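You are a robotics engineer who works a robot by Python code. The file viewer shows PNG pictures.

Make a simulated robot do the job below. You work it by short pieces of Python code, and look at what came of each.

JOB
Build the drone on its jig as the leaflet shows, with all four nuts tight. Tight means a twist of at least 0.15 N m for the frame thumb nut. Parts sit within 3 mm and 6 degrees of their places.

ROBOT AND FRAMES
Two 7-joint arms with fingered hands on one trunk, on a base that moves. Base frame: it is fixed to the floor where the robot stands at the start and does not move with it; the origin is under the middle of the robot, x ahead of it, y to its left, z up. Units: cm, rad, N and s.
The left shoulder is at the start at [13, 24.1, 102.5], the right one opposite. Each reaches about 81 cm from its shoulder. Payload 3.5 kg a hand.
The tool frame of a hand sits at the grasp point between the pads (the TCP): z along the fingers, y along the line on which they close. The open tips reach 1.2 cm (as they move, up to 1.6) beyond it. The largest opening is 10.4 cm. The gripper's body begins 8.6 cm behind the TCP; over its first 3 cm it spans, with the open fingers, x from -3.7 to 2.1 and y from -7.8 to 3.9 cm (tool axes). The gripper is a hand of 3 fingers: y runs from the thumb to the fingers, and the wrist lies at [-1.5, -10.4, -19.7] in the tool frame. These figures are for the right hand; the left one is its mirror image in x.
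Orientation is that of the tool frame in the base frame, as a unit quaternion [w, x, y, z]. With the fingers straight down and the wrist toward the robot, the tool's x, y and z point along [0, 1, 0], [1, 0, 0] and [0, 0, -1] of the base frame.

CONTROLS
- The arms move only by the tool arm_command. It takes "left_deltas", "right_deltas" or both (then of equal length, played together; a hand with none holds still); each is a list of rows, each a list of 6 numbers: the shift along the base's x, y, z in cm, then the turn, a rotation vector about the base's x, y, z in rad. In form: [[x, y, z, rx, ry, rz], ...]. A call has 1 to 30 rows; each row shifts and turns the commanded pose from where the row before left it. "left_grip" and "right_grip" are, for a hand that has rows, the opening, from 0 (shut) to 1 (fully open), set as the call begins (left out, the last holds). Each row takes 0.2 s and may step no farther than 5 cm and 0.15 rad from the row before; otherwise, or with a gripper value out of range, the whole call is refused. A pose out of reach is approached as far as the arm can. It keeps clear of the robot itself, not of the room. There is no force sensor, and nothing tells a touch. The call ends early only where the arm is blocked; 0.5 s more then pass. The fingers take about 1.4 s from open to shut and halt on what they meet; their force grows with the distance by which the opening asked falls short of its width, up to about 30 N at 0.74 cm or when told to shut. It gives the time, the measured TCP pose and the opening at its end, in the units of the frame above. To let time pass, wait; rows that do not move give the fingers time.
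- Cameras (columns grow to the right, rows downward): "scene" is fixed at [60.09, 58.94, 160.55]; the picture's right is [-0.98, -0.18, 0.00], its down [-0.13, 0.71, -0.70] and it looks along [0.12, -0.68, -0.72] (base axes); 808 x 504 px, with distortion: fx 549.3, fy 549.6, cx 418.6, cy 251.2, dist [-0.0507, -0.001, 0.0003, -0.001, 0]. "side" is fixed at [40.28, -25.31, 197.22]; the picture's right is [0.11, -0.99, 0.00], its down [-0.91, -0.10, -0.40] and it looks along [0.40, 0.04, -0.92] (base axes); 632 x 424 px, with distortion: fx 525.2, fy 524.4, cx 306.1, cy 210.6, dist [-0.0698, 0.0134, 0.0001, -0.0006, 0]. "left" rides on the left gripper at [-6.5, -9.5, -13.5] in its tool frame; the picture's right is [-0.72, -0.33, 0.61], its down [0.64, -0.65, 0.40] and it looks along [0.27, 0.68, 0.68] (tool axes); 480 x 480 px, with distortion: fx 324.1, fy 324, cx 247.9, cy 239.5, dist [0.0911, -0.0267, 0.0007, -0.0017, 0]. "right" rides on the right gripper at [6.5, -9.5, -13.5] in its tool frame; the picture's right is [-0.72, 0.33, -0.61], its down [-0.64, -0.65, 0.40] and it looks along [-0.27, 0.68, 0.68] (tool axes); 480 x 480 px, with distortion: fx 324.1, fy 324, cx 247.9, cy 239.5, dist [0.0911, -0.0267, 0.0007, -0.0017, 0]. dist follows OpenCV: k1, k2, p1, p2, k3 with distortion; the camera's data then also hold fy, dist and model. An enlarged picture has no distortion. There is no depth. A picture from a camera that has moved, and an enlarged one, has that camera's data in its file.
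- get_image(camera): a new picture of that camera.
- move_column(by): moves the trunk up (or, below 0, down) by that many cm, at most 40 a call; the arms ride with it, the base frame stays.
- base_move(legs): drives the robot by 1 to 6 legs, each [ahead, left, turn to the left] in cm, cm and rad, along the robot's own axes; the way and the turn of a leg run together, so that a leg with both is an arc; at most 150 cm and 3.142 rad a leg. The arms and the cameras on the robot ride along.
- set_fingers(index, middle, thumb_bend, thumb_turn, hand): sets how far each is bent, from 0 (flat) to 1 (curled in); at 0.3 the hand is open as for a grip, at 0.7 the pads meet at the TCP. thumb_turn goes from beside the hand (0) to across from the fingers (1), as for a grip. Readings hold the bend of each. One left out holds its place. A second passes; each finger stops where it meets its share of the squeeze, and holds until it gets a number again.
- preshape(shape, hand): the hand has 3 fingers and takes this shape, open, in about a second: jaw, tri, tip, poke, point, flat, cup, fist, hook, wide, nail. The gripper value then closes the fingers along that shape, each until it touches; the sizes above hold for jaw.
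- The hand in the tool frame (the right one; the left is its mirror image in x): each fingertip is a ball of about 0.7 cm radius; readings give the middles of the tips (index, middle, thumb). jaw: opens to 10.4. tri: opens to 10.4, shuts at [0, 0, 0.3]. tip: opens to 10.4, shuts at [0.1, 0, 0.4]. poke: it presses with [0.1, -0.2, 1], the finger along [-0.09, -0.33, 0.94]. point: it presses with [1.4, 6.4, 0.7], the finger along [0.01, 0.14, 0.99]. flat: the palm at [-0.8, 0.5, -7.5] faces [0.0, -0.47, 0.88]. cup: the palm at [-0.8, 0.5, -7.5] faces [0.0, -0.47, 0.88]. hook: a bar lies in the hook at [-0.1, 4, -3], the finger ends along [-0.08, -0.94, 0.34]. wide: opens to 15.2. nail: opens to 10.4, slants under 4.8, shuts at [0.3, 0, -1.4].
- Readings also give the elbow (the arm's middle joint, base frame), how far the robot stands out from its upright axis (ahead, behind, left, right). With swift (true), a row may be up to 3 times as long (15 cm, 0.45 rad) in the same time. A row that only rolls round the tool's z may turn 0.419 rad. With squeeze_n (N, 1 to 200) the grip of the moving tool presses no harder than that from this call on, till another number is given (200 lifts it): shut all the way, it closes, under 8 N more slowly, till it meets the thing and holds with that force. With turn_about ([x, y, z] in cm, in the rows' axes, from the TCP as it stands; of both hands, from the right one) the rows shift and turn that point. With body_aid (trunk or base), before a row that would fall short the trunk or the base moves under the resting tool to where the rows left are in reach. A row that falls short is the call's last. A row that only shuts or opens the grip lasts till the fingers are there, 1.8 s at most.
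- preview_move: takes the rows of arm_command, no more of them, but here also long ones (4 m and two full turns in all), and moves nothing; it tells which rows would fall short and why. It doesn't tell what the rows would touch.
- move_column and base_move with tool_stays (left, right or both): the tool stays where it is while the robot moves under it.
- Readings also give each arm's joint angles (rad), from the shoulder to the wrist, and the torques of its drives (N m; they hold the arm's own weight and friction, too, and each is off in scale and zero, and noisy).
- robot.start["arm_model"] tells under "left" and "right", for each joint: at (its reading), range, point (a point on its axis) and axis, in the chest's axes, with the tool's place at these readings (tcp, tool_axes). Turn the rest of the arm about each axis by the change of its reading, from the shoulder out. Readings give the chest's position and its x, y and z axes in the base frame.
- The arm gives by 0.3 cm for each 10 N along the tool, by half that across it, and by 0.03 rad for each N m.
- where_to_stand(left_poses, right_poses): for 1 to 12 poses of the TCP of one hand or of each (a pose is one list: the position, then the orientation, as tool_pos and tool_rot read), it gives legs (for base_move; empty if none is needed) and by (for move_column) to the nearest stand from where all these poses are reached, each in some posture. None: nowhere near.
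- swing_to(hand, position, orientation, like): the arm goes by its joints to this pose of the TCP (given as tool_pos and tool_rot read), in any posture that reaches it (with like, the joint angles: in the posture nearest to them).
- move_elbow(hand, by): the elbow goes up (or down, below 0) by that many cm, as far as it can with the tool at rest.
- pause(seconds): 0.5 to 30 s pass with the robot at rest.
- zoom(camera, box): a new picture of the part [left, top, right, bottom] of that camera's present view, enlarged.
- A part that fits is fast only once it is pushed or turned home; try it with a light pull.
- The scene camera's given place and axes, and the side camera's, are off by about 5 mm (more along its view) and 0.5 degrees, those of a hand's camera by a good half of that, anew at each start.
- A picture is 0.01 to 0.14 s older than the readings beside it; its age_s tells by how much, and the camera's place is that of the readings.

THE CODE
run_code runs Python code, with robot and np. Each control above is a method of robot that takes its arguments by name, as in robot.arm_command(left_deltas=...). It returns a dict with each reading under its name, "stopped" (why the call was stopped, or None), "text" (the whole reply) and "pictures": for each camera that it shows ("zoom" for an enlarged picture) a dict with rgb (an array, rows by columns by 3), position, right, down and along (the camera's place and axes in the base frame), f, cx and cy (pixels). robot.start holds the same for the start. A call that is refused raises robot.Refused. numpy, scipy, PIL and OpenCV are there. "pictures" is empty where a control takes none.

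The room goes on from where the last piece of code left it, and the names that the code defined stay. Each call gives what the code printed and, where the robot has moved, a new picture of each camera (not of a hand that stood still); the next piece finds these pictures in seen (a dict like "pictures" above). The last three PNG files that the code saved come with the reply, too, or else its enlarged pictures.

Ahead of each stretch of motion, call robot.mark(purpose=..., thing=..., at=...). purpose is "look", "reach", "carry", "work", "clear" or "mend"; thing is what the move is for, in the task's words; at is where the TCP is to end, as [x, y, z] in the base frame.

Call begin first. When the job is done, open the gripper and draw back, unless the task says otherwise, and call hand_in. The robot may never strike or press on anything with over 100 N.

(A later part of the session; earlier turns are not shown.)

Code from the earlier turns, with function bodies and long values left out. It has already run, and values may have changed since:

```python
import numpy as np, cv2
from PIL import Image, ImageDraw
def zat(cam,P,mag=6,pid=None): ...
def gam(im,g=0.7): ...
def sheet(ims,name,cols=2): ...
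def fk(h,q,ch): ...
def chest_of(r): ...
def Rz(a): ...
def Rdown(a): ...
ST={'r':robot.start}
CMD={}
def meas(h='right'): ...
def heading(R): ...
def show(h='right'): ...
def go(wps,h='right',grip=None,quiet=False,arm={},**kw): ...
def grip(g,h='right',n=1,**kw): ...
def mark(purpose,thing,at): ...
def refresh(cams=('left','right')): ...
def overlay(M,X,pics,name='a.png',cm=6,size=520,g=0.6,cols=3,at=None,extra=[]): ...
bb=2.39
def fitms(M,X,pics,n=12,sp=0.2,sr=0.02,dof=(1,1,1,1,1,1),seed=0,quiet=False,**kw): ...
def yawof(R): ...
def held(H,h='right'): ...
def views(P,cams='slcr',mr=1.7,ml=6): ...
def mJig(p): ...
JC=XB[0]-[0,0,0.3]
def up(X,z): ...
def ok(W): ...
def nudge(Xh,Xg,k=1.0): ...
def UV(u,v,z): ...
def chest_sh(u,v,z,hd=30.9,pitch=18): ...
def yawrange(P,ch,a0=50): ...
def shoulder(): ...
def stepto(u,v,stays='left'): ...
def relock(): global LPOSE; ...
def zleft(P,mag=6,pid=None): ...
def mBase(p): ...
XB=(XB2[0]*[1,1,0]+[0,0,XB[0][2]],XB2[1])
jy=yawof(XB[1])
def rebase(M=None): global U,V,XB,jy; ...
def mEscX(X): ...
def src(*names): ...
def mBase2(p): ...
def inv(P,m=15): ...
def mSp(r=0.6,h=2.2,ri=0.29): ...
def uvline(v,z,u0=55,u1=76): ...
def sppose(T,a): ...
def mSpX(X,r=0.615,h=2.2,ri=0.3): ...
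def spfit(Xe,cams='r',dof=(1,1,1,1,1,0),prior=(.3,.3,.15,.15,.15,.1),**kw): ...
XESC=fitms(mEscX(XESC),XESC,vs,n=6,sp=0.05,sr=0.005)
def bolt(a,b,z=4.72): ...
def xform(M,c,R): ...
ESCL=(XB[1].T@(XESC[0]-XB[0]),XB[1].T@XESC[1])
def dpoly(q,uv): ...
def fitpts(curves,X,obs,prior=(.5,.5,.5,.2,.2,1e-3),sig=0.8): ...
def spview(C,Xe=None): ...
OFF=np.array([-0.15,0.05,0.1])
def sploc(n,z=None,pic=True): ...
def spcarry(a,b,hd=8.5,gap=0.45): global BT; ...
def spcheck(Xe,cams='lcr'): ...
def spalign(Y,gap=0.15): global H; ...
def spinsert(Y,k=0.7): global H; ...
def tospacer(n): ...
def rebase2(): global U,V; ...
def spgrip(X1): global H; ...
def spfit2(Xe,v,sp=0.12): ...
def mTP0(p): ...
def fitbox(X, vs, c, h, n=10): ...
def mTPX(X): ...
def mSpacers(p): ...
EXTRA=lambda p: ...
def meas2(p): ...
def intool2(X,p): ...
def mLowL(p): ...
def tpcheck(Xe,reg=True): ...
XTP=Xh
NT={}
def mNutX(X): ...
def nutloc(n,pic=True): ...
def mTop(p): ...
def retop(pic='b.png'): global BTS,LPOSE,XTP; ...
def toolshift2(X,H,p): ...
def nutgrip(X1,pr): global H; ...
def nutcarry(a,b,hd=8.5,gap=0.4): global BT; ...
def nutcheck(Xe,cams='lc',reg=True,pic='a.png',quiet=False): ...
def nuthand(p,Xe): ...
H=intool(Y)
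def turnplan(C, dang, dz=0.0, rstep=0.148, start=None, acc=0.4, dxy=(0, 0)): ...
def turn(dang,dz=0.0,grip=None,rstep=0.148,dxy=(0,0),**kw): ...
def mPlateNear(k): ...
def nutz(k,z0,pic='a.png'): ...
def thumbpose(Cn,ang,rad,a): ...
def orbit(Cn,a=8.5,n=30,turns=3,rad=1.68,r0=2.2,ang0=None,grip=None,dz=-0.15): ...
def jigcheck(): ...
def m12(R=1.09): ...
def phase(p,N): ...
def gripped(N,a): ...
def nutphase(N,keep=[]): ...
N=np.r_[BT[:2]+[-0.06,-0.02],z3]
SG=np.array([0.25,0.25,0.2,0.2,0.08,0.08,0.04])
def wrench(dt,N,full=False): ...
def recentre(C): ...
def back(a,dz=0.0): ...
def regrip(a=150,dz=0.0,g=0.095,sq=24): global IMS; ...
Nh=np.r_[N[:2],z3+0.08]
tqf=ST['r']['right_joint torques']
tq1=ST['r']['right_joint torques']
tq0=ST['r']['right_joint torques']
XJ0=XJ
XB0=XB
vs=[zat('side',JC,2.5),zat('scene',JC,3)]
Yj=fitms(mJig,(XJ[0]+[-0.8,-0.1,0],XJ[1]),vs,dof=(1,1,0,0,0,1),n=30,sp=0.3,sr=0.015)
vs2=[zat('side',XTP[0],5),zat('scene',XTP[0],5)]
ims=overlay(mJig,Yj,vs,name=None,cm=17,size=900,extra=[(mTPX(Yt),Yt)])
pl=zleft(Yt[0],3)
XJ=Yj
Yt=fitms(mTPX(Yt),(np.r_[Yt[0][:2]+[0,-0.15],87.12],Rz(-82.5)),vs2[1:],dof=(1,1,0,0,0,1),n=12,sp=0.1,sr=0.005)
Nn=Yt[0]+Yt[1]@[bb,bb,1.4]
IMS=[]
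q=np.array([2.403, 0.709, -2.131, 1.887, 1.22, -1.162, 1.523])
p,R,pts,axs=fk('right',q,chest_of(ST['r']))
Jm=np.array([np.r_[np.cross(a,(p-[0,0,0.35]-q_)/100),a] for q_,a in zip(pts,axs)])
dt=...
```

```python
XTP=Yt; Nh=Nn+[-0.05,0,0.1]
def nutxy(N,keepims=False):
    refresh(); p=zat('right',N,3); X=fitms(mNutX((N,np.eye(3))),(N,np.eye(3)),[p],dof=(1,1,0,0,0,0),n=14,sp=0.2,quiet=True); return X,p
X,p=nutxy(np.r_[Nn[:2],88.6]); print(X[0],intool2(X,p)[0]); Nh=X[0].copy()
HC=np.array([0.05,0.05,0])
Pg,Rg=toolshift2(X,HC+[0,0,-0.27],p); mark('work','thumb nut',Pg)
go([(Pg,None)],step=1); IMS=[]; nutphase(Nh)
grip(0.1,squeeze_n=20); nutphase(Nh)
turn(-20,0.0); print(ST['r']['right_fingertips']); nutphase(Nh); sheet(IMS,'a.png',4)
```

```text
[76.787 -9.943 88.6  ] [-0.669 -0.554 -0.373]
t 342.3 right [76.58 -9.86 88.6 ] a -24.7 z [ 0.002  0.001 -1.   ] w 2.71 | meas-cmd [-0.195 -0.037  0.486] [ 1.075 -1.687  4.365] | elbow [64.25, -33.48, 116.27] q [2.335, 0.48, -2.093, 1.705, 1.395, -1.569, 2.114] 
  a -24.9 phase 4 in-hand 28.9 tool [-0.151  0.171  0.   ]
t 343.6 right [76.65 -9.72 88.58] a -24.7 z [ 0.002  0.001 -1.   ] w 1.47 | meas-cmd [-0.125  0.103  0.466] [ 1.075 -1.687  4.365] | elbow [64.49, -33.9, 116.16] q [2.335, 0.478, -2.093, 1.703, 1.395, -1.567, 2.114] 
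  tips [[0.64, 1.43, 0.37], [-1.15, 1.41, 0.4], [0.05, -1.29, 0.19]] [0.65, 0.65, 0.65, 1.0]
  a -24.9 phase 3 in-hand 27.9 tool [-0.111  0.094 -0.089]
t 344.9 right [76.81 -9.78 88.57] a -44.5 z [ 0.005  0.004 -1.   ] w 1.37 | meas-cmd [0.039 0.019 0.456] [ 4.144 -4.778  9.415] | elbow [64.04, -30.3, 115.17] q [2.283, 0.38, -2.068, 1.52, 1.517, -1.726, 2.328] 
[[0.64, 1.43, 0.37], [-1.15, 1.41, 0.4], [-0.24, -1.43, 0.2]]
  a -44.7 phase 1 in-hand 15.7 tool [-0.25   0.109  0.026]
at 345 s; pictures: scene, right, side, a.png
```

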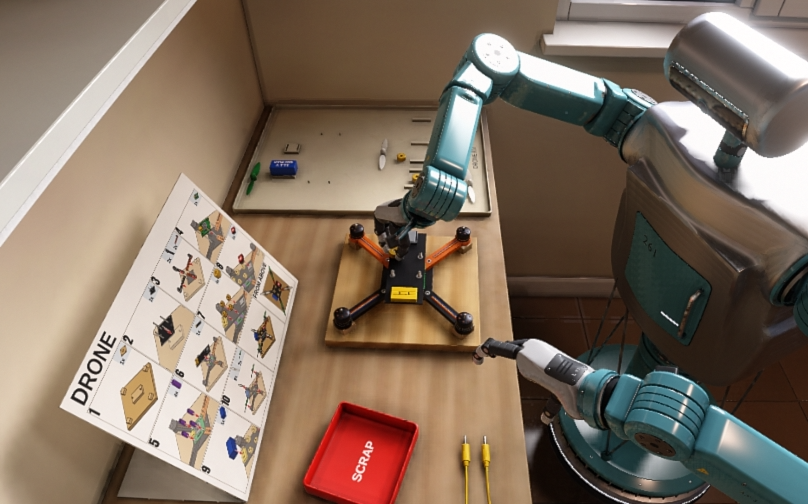

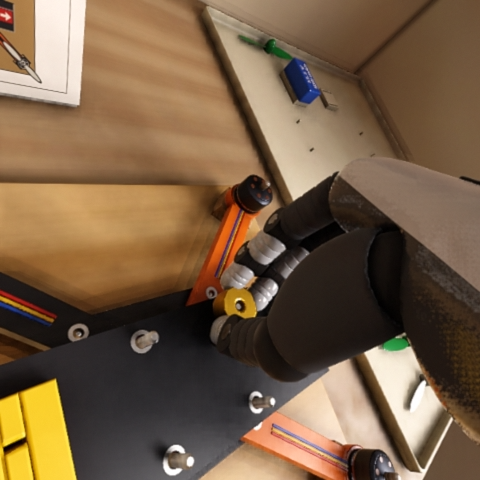

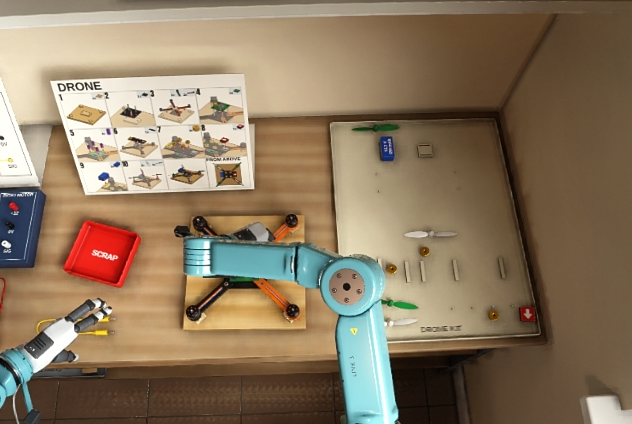

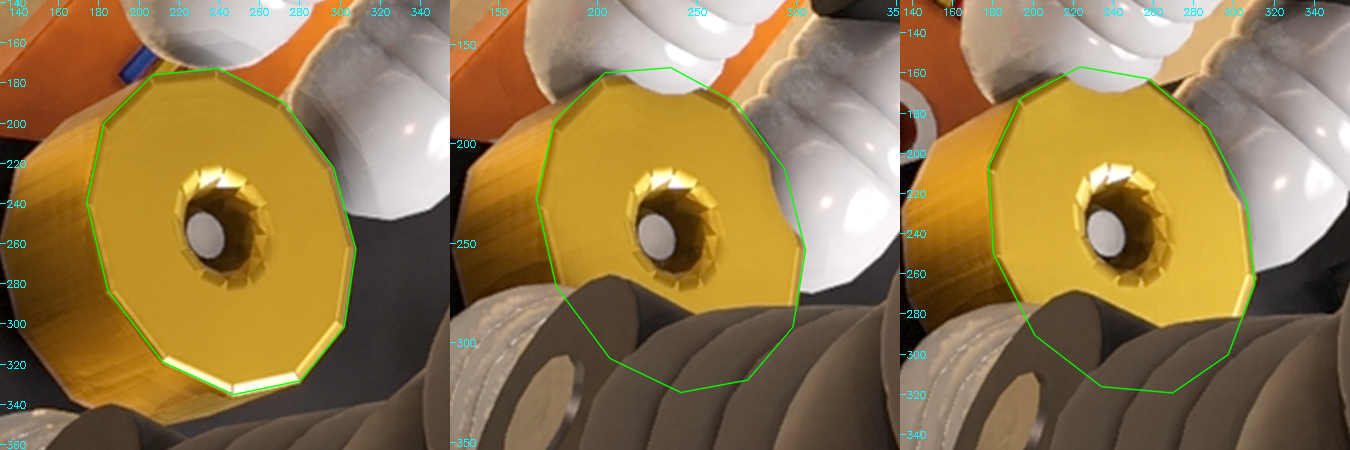

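```python
P,Rc=CMD['right']; CMD['right']=(P+[-0.06,0.0,0.42],Rc); P,Rc=CMD['right']
mark('clear','thumb nut',P+[0,0,2.5]); grip(0.27); nutphase(Nh)
HN=np.array([-0.08,0.1,-0.17])
def tonut(n,a=8.5,g=0.33):
    P,Rc=CMD['right']; Rg=Rdown(a); Pg=NT[n]+OFF-Rg@HN; d=(Pg-P)*[1,1,0]; d/=np.linalg.norm(d); mark('reach','thumb nut',Pg); a0=heading(Rc)
    W=[(P+[0,0,3.2],None),(P+13*d+[0,0,3.4],a0+0.6*(a-a0)),(Pg-1.5*d+[0,0,4.5],Rg),(Pg+[0,0,2.2],Rg)]
    if ok(W): go(W,grip=g,blend=1.6)
tonut('n2',g=0.3)
DONE={(1,1):Nn}; FREE=[(-1,1),(-1,-1),(1,-1)]
def reall():
    global XB,XESC,jy,XJ
    retop(); k=list(BTS); c=np.mean([BTS[q]-XTP[1]@[q[0]*bb,q[1]*bb,0] for q in k],0) if k else XTP[0]
    XB=(np.r_[c[:2],XB0[0][2]],Rz(yawof(XTP[1]))); jy=yawof(XB[1]); XESC=(XB[0]+XB[1]@ESCL[0],XB[1]@ESCL[1])
    vs=views(XTP[0],'sc')
    for q in DONE:
        X=(XTP[0]+XTP[1]@[q[0]*bb,q[1]*bb,1.4],np.eye(3)); DONE[q]=fitms(mNutX(X),X,vs,dof=(1,1,1,0,0,0),n=8,sp=0.08,quiet=True)[0]; print('nut',q,DONE[q]-X[0])
    XJ=fitms(mJig,XJ,[zat('side',JC,2.5),zat('scene',JC,3)],dof=(1,1,0,0,0,1),n=8,sp=0.1,sr=0.004,quiet=True); print('jig',XJ[0]-XJ0[0],round(yawof(XJ[1])-yawof(XJ0[1]),2))
reall()
X1,pr=nutloc('n2')
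```

```text
t 346.3 right [76.62 -9.78 88.58] a -44.7 z [ 0.     0.004 -1.   ] w 2.98 | meas-cmd [-0.091  0.019  0.046] [ 4.461 -0.317  4.953] | elbow [64.06, -30.26, 114.89] q [2.281, 0.379, -2.066, 1.522, 1.522, -1.728, 2.332] 
  tips [[0.56, 2.12, 0.32], [-1.07, 2.24, 0.41], [-0.14, -2.06, 0.29]] [0.59, 0.59, 0.58, 1.0]
  a -44.8 phase 4 in-hand 18.8 tool [ 0.018  0.135 -0.208]
13 rows: every row is in reach
elbow min z 104 max u 71 end [ 49. -64. 104.] min margins [0.65 0.78 0.54 0.31 1.36 0.2  0.69] q end [ 1.93  1.78 -1.67  2.15  1.06 -1.11  0.88]
t 349.5 right [ 78.33 -41.04  83.72] a 9.1 z [ 0.  0. -1.] w 3.21 | meas-cmd [ 0.148  0.05  -0.151] [ 0.     0.    10.179] | elbow [48.87, -63.8, 99.18] q [2.501, 1.838, -2.103, 2.166, 1.044, -1.251, 0.78] 
fit [74.349 -7.89  87.146] yaw -82.66 z [ 0.003 -0.006  1.   ] inl [(185, 209), (185, 202)] sd [0.006 0.006 0.011 0.002 0.004 0.001]
(-1, 1) [76.394 -5.255 88.294] [-0.596 -0.411  0.033]
(-1, -1) [71.619 -5.851 88.306] [-0.646 -0.288  0.046]
(1, -1) [ 72.207 -10.639  88.278] [-0.776 -0.351  0.017]
reg left [-0.021  0.009  0.006] [-2.003 -6.456 -0.979] score 0.144
nut (1, 1) [-0.053 -0.102 -0.05 ]
jig [-0.817 -0.391  0.   ] -1.38
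fit [ 78.262 -41.254  81.841] yaw 0.00 z [0. 0. 1.] inl [(45, 49)] sd [0.011 0.009]
in tool [-0.188 -0.058  1.795] off [-0.181 -0.049  0.1  ]
at 349 s; pictures: scene, right, side, b.png, a.png
```

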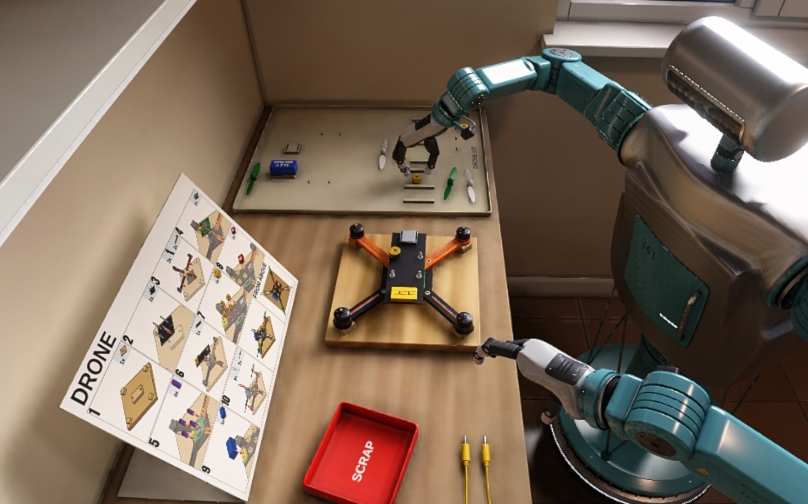

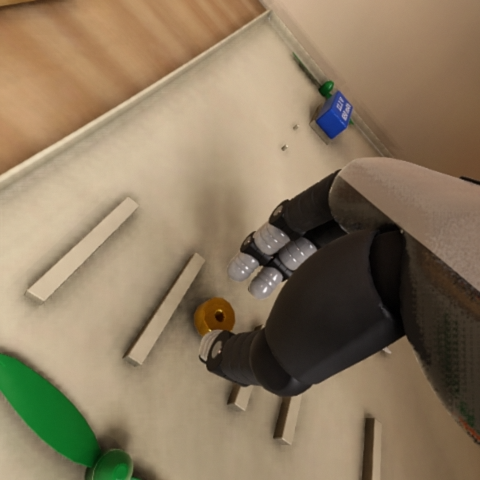

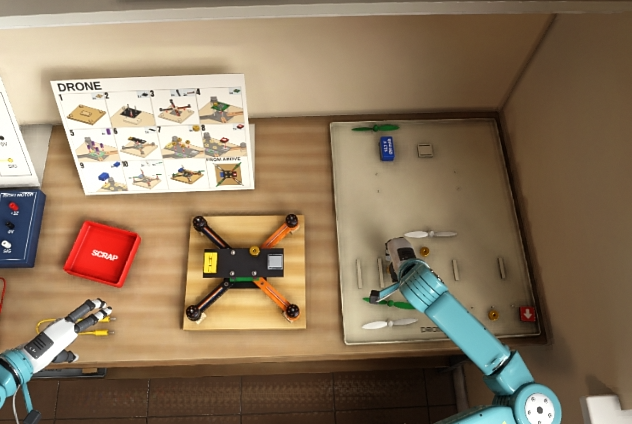

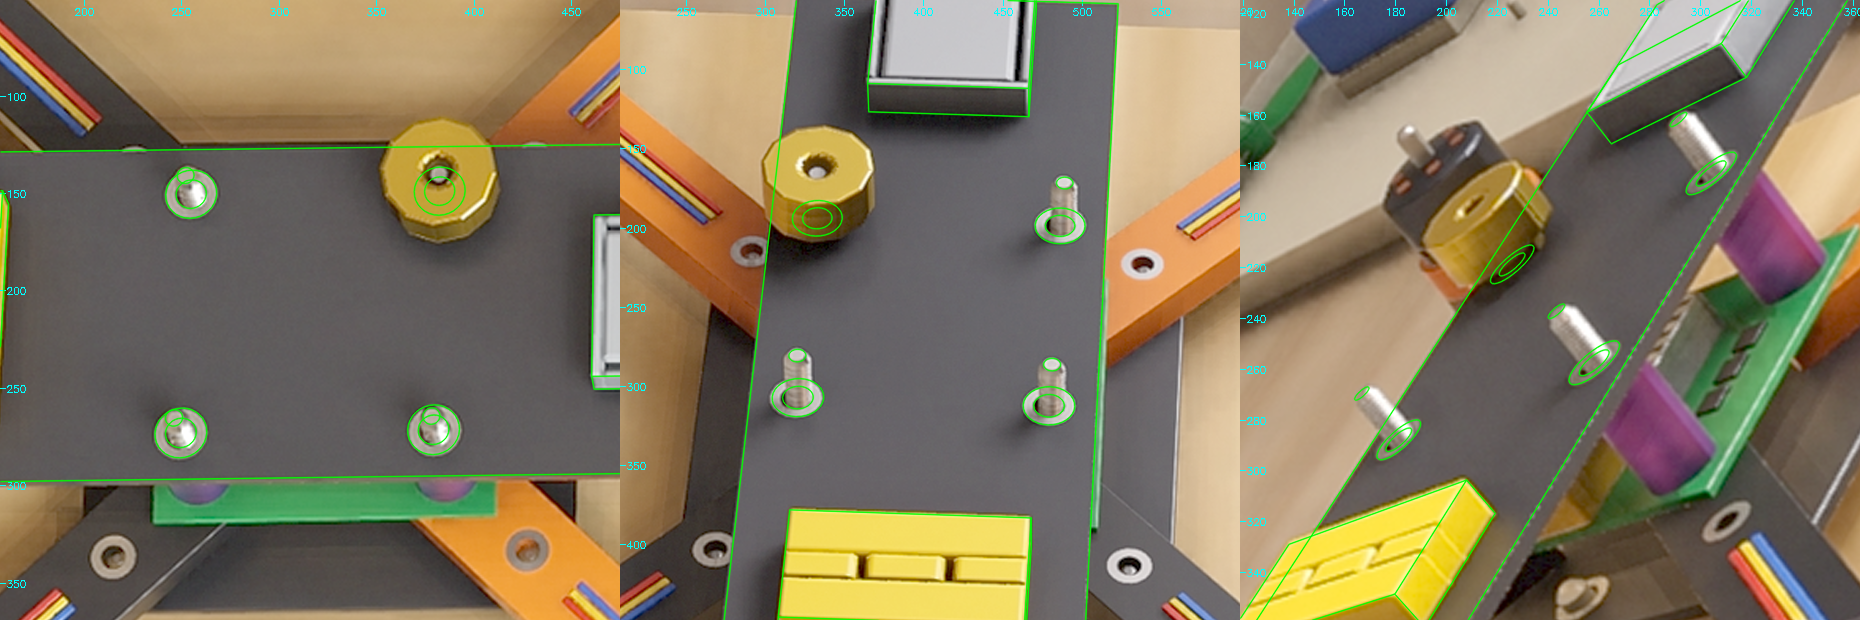

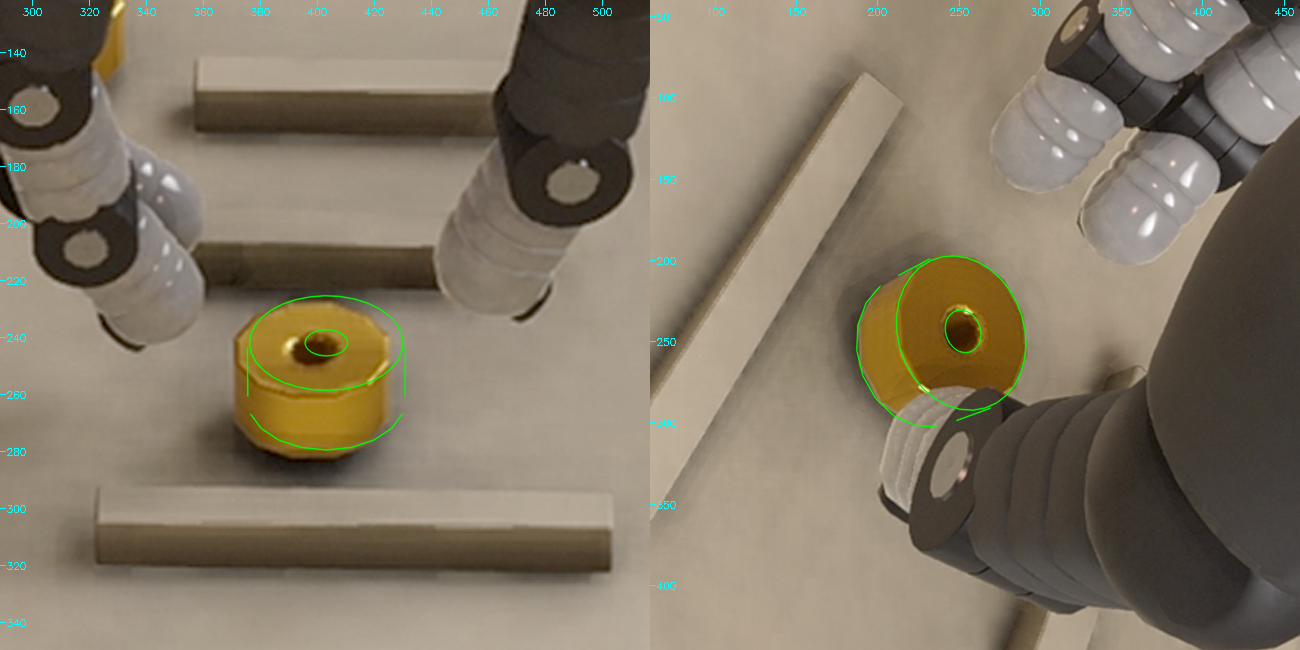

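```python
import inspect
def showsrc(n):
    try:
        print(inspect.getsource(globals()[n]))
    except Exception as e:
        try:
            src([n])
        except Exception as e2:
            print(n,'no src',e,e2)
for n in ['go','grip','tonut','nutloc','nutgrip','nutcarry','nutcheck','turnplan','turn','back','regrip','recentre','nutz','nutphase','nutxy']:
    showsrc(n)
print(X1,pr)
print(CMD['right']); show() if False else None
import os; print(os.getcwd(), os.listdir('.')[:50])
```

```text
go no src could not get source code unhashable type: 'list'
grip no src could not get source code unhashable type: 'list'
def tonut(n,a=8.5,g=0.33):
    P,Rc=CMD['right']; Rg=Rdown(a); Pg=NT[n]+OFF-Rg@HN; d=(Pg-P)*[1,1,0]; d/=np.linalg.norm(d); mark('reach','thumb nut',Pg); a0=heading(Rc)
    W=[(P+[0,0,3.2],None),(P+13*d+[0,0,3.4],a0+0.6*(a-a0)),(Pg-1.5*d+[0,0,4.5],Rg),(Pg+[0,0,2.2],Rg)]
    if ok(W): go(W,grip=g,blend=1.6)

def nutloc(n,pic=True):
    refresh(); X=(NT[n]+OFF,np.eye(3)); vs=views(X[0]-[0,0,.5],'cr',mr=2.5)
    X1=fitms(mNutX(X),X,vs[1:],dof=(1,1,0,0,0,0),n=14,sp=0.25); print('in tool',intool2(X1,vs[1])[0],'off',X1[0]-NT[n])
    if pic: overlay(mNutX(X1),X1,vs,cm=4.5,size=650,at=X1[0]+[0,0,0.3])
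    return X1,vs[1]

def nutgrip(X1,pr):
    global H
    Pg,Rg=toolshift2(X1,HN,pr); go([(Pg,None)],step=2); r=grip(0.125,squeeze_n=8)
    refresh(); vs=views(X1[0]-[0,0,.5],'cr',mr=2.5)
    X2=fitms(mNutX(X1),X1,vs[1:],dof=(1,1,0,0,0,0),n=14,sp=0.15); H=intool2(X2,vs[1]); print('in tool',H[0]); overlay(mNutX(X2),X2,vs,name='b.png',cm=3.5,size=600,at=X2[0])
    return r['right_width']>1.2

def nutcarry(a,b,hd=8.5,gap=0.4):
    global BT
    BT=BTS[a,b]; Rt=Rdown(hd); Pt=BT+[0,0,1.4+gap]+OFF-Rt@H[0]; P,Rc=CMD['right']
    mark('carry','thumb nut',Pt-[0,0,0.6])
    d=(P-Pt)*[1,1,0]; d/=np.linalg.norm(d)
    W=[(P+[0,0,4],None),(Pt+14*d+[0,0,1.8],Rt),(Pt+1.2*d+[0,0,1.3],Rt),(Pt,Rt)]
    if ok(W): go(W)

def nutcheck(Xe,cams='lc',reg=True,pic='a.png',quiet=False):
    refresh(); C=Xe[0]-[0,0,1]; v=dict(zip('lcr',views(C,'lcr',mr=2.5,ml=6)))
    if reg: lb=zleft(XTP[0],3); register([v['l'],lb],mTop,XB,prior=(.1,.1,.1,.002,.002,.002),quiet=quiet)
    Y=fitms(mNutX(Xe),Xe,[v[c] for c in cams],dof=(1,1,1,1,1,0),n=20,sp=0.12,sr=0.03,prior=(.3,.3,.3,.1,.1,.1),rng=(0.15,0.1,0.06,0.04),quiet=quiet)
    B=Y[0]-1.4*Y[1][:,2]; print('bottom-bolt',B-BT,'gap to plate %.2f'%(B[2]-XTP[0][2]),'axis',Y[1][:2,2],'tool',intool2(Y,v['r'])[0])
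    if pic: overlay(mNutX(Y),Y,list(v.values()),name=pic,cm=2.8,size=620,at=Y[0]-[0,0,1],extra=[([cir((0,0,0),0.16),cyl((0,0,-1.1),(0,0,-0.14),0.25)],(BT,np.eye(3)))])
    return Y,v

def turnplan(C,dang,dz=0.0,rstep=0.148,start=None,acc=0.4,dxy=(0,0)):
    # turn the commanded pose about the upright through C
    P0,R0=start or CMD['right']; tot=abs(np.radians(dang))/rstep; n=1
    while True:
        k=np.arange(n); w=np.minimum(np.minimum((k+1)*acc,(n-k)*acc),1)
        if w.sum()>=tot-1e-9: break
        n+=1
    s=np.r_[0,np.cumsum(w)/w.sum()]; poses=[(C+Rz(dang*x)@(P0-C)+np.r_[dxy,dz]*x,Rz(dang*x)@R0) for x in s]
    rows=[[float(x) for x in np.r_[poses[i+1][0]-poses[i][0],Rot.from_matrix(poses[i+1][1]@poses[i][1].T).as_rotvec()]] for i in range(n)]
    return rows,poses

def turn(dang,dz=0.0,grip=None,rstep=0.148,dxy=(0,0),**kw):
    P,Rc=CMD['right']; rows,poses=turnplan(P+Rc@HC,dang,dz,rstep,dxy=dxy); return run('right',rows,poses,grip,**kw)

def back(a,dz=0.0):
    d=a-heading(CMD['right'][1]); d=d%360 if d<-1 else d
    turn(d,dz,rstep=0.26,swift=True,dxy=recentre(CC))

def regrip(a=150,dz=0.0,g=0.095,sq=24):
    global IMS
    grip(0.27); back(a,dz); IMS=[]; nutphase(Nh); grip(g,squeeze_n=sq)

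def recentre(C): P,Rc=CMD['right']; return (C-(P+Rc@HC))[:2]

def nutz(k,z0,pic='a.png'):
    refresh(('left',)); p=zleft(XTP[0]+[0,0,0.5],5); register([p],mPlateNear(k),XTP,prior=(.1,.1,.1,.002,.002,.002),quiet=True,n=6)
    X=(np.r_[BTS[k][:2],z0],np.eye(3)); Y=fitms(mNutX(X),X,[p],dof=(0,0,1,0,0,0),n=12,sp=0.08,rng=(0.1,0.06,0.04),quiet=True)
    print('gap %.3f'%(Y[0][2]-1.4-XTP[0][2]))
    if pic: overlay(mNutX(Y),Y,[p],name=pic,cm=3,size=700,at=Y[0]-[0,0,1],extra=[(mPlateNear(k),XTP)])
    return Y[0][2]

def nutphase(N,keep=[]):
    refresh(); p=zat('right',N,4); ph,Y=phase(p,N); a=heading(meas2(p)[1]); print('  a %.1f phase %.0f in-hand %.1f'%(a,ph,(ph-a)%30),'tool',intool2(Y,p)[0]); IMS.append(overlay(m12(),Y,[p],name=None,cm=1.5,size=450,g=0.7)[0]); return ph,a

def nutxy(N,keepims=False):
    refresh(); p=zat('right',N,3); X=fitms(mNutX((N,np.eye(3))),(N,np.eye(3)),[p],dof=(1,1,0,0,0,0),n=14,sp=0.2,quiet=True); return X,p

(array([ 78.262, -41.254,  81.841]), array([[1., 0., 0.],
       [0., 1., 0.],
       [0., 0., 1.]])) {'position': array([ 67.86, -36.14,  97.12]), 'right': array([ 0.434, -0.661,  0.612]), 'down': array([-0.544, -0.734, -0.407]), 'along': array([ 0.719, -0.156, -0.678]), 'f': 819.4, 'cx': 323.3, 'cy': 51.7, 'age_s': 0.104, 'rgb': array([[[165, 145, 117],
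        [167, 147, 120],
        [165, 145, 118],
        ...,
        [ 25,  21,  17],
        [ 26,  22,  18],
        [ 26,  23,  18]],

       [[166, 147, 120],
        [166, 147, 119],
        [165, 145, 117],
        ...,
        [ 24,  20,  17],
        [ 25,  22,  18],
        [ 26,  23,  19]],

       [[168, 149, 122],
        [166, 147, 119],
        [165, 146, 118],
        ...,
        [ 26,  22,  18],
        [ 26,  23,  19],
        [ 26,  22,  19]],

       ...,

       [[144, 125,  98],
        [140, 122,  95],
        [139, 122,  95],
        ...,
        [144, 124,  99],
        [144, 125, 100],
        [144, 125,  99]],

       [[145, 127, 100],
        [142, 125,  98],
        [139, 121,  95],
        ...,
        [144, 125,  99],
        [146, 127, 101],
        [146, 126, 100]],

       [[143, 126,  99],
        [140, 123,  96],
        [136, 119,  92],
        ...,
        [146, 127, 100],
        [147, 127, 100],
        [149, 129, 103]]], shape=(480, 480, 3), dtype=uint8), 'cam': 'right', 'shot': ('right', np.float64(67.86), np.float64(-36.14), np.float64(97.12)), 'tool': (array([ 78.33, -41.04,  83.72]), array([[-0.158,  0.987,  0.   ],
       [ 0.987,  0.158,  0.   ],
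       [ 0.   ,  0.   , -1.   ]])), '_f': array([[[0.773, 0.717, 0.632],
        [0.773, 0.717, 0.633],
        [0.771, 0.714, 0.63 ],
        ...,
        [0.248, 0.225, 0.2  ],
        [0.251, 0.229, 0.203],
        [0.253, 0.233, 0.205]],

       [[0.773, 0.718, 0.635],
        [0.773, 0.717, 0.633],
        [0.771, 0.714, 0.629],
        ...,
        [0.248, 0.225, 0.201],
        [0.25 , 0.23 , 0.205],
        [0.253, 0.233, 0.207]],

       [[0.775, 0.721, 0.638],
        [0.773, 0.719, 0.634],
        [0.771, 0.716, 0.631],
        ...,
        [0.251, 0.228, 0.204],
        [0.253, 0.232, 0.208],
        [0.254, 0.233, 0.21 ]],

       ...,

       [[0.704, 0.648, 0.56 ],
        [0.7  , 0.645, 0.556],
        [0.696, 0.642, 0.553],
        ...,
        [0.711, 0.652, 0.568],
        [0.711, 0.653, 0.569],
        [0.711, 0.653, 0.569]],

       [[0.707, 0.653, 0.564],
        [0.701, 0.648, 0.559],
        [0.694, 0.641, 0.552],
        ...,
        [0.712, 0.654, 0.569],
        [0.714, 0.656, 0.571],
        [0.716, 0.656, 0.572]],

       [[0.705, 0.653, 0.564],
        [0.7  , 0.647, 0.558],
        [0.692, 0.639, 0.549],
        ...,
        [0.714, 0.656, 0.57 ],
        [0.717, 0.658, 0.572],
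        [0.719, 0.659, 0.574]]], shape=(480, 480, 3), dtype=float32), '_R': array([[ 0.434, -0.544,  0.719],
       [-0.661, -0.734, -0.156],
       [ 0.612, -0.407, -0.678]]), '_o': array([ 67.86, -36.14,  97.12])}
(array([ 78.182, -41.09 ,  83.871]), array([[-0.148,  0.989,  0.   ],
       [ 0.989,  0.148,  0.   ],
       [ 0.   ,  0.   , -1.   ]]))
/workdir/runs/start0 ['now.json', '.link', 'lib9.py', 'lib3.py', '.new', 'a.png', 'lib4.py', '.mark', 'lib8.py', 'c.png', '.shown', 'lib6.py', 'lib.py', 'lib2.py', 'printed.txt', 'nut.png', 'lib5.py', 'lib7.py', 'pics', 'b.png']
at 349 s; pictures: none, as the robot has not moved
```

```python
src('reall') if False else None
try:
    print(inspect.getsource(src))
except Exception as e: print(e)
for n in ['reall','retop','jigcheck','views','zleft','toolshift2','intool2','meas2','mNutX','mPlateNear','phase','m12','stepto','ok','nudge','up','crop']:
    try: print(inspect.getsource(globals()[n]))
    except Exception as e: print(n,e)
print(CMD['right'][0],meas()[0],DONE,FREE)
```

```text
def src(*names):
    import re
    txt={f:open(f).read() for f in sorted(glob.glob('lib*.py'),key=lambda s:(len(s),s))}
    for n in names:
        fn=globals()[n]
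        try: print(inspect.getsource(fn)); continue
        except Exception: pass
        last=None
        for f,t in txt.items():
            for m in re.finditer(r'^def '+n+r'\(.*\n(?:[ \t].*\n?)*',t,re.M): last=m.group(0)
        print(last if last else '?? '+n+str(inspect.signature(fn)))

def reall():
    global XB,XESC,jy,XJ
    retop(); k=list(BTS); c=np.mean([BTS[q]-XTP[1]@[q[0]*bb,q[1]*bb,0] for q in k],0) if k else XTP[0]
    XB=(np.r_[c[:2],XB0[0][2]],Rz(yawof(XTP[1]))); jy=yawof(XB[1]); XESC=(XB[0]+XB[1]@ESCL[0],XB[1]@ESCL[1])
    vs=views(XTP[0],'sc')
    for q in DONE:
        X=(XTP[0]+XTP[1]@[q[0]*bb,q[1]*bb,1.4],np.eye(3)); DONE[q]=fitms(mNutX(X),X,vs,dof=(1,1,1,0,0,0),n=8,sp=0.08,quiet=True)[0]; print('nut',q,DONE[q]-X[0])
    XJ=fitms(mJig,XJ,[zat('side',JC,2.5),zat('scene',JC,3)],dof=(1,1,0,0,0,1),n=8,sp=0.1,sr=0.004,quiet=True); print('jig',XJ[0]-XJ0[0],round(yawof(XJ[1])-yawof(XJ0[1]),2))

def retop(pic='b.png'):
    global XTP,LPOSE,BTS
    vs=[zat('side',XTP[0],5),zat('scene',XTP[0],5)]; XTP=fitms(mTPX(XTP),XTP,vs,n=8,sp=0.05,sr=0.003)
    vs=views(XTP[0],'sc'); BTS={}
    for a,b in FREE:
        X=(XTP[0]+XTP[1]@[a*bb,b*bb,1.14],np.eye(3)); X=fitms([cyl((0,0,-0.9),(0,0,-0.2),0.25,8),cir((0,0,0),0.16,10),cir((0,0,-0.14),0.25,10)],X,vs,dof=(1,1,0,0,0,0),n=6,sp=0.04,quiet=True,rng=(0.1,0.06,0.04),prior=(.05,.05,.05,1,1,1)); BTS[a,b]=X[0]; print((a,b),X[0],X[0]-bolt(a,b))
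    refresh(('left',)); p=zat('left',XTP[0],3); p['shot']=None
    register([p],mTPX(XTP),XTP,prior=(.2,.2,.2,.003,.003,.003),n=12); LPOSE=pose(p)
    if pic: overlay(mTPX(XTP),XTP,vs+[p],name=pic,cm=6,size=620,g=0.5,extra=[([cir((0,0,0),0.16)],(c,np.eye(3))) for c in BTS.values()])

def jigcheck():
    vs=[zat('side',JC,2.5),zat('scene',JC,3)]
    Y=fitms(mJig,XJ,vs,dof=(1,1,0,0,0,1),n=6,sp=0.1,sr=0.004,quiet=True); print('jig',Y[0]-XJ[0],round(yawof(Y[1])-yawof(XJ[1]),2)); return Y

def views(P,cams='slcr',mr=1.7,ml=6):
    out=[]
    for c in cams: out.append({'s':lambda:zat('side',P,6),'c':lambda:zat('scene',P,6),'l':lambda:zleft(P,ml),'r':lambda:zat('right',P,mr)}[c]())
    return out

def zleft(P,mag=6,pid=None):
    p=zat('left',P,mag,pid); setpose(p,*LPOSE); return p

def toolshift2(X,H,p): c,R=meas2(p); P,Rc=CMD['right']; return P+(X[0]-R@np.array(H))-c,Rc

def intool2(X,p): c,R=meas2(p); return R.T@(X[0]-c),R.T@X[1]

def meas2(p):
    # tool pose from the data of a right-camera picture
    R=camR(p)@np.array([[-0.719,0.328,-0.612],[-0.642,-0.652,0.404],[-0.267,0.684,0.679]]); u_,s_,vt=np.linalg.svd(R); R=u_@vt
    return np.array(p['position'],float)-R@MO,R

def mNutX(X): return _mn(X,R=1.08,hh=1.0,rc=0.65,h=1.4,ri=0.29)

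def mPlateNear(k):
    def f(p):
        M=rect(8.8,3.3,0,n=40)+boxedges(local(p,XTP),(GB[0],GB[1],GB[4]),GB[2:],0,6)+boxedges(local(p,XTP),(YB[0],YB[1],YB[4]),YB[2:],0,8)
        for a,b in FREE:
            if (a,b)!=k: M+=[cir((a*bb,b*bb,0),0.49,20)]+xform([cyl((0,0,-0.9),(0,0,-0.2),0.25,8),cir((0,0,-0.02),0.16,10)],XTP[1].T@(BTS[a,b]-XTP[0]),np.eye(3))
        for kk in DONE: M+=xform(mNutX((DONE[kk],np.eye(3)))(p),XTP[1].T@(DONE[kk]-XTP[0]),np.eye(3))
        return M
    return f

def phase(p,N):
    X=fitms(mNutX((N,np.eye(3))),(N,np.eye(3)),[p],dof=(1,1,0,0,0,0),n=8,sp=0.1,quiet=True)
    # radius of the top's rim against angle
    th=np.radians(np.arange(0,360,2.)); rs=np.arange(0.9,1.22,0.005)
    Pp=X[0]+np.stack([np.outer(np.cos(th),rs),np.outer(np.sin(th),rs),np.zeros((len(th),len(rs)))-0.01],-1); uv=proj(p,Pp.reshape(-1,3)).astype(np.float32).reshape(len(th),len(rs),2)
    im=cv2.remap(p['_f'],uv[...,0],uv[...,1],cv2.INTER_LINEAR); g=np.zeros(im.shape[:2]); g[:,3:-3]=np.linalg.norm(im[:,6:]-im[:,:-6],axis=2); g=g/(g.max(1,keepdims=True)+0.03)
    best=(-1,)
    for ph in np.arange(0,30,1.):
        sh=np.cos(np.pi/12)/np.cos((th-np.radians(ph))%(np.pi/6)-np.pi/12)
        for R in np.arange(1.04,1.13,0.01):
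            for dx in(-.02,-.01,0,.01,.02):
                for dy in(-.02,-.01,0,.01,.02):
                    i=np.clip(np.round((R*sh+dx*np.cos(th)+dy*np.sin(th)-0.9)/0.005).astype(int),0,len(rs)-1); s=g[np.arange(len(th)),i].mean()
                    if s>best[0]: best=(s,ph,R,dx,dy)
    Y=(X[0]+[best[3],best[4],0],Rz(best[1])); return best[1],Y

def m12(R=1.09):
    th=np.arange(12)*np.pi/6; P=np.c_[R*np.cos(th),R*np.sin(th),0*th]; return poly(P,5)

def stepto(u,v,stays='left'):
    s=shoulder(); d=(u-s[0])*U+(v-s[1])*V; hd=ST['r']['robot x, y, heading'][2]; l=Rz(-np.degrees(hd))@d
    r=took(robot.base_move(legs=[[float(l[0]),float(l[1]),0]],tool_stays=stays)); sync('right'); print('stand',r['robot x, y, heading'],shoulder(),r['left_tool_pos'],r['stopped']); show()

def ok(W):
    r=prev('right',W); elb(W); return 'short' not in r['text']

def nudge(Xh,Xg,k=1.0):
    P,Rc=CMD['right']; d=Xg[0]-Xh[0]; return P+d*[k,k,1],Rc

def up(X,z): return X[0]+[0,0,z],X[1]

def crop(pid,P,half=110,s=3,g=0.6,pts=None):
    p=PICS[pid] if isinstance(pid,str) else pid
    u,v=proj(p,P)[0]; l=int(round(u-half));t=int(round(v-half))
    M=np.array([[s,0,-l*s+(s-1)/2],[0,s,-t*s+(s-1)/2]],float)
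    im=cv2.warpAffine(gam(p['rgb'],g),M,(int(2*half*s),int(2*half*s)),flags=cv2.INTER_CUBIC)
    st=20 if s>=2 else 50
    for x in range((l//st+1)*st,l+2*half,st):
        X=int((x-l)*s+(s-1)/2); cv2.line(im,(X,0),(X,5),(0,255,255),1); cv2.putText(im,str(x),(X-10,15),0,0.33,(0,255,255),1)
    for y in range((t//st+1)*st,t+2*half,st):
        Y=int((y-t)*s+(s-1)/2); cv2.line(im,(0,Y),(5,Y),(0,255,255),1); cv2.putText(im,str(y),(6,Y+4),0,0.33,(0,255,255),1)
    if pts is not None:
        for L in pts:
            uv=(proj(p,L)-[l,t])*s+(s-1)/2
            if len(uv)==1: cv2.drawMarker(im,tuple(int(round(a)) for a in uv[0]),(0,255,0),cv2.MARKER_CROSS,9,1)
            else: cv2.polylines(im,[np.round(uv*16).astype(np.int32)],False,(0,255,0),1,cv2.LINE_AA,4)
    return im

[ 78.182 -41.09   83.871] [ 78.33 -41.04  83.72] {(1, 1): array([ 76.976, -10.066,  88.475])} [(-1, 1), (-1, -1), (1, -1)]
at 349 s; pictures: none, as the robot has not moved
```

View /workdir/runs/start0/a.png

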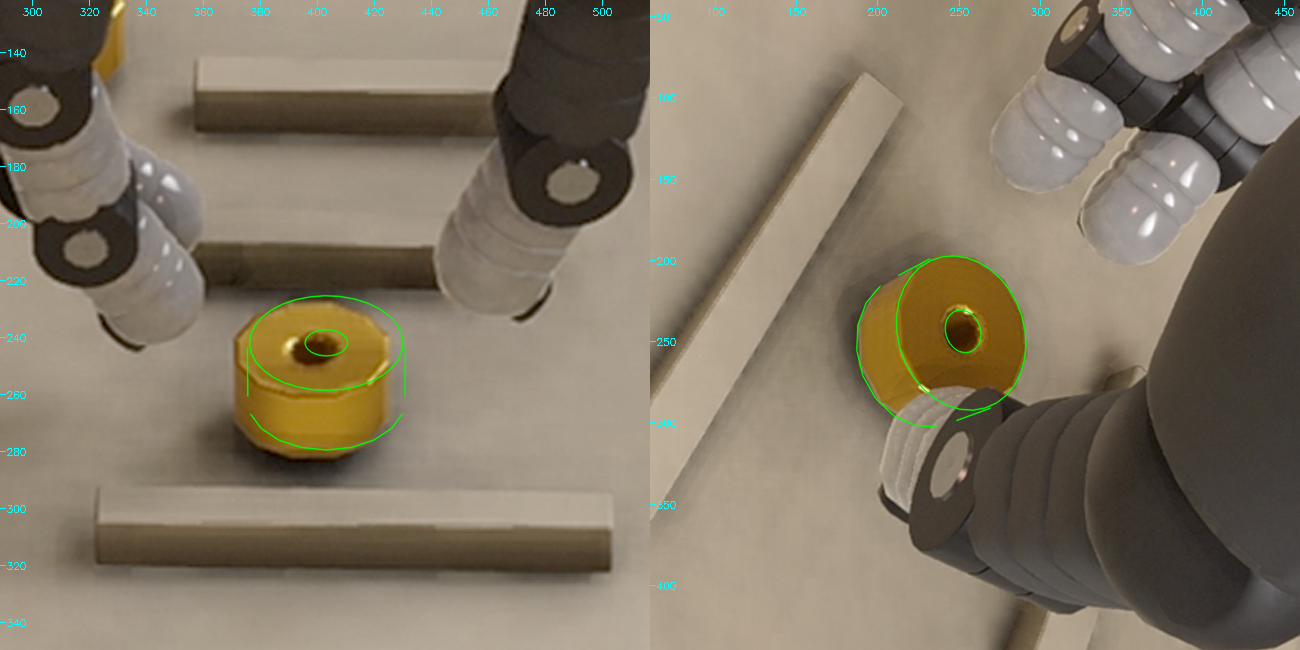

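```python
print(toolshift2(X1,HN,pr)[0])
okk=nutgrip(X1,pr); print(okk)
```

```text
[ 78.047 -41.217  81.906]
t 350.4 right [ 77.94 -41.19  81.84] a 8.9 z [ 0.  0. -1.] w 3.21 | meas-cmd [-0.107  0.027 -0.066] [0.   0.   7.36] | elbow [48.23, -64.06, 99.17] q [2.466, 1.854, -2.138, 2.168, 0.998, -1.197, 0.801] 
t 351.6 right [ 77.95 -41.17  81.87] a 8.9 z [ 0.001  0.002 -1.   ] w 1.73 | meas-cmd [-0.097  0.047 -0.036] [ 1.515 -1.305  7.36 ] | elbow [48.23, -64.06, 99.17] q [2.466, 1.852, -2.136, 2.168, 0.998, -1.197, 0.801] 
  tips [[0.57, 1.33, 0.51], [-1.09, 1.47, 0.41], [-0.01, -1.73, 0.19]] [0.65, 0.65, 0.62, 1.0]
fit [ 77.939 -41.413  81.841] yaw 0.00 z [0. 0. 1.] inl [(42, 46)] sd [0.012 0.009]
in tool [-0.145 -0.189 -0.177]
True
at 352 s; pictures: scene, right, side, b.png
```

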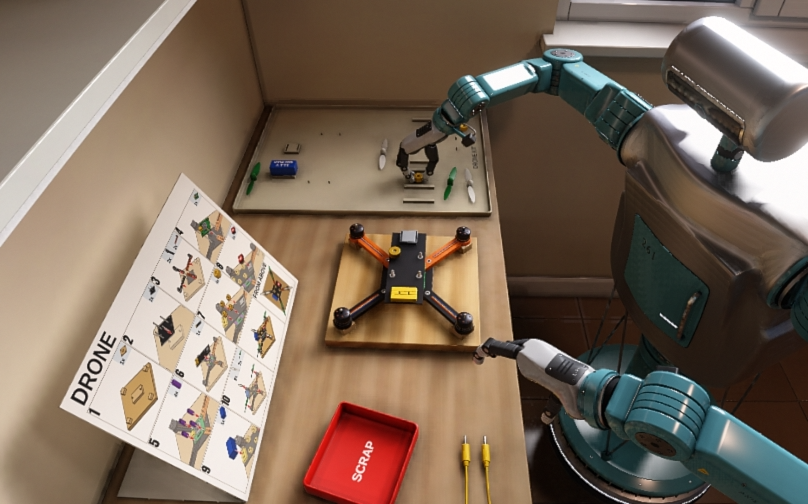

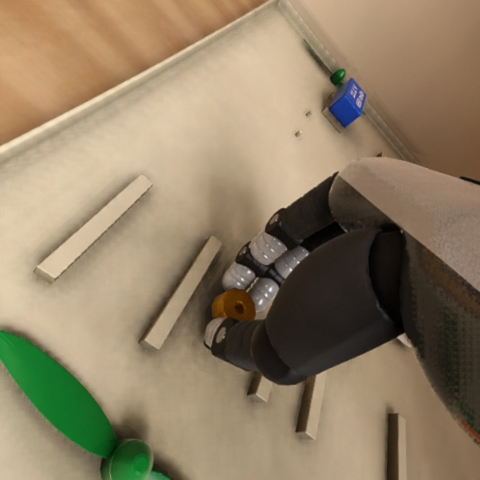

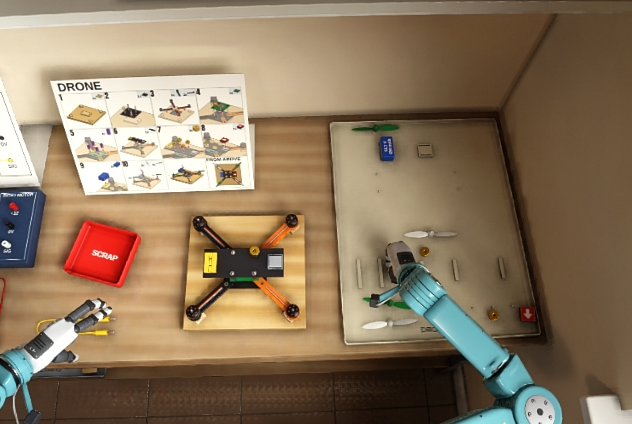

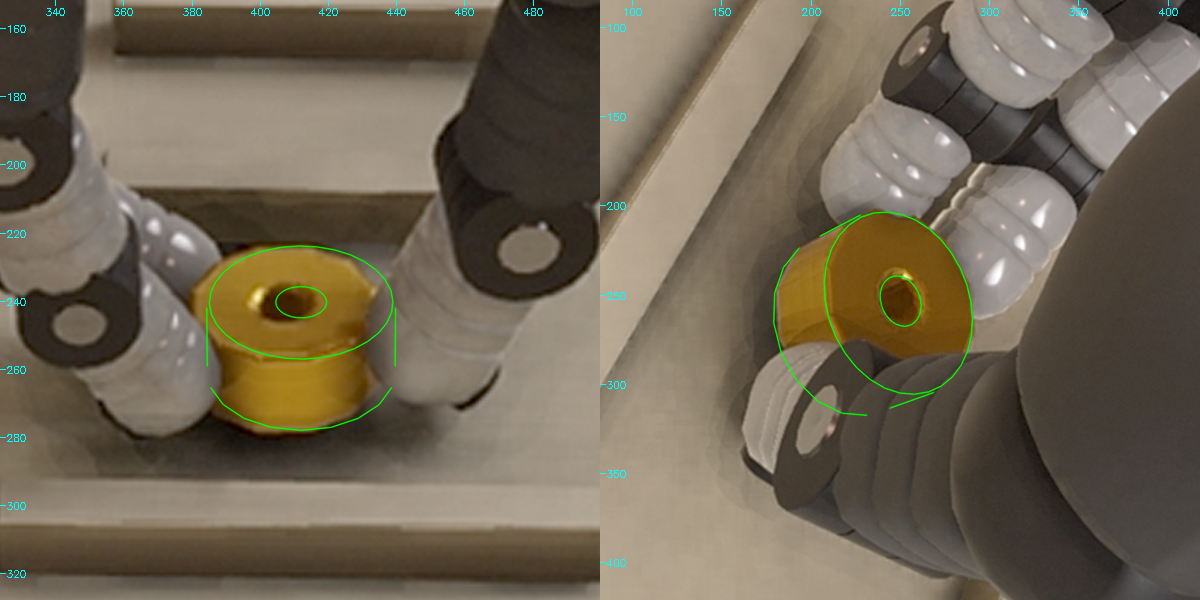

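```python
K=(-1,-1)
nutcarry(*K,hd=35)
Y,v=nutcheck(up(held(H),-0.1))
```

```text
13 rows: every row is in reach
elbow min z 100 max u 71 end [ 67. -40. 106.] min margins [0.56 0.73 0.52 0.28 1.6  0.56 1.84] q end [ 1.93  0.75 -1.44  1.98  1.09 -1.44  1.16]
t 354.7 right [71.58 -5.56 89.88] a 35.5 z [-0.002  0.001 -1.   ] w 1.58 | meas-cmd [ 0.04   0.014 -0.149] [0.923 1.774 8.487] | elbow [64.98, -40.64, 113.58] q [2.363, 0.724, -1.944, 1.99, 1.264, -1.143, 1.281] 
reg left [-0.032  0.018 -0.031] [ 1.261  4.624 -0.574] score 0.130
fit [71.828 -5.779 89.792] yaw 26.62 z [-0.024  0.021  0.999] inl [(56, 63), (53, 57)] sd [0.011 0.014 0.009 0.012 0.012]
bottom-bolt [0.243 0.042 0.086] gap to plate 1.25 axis [-0.024  0.021] tool [-0.23   0.032  0.033]
at 355 s; pictures: scene, right, side, a.png
```

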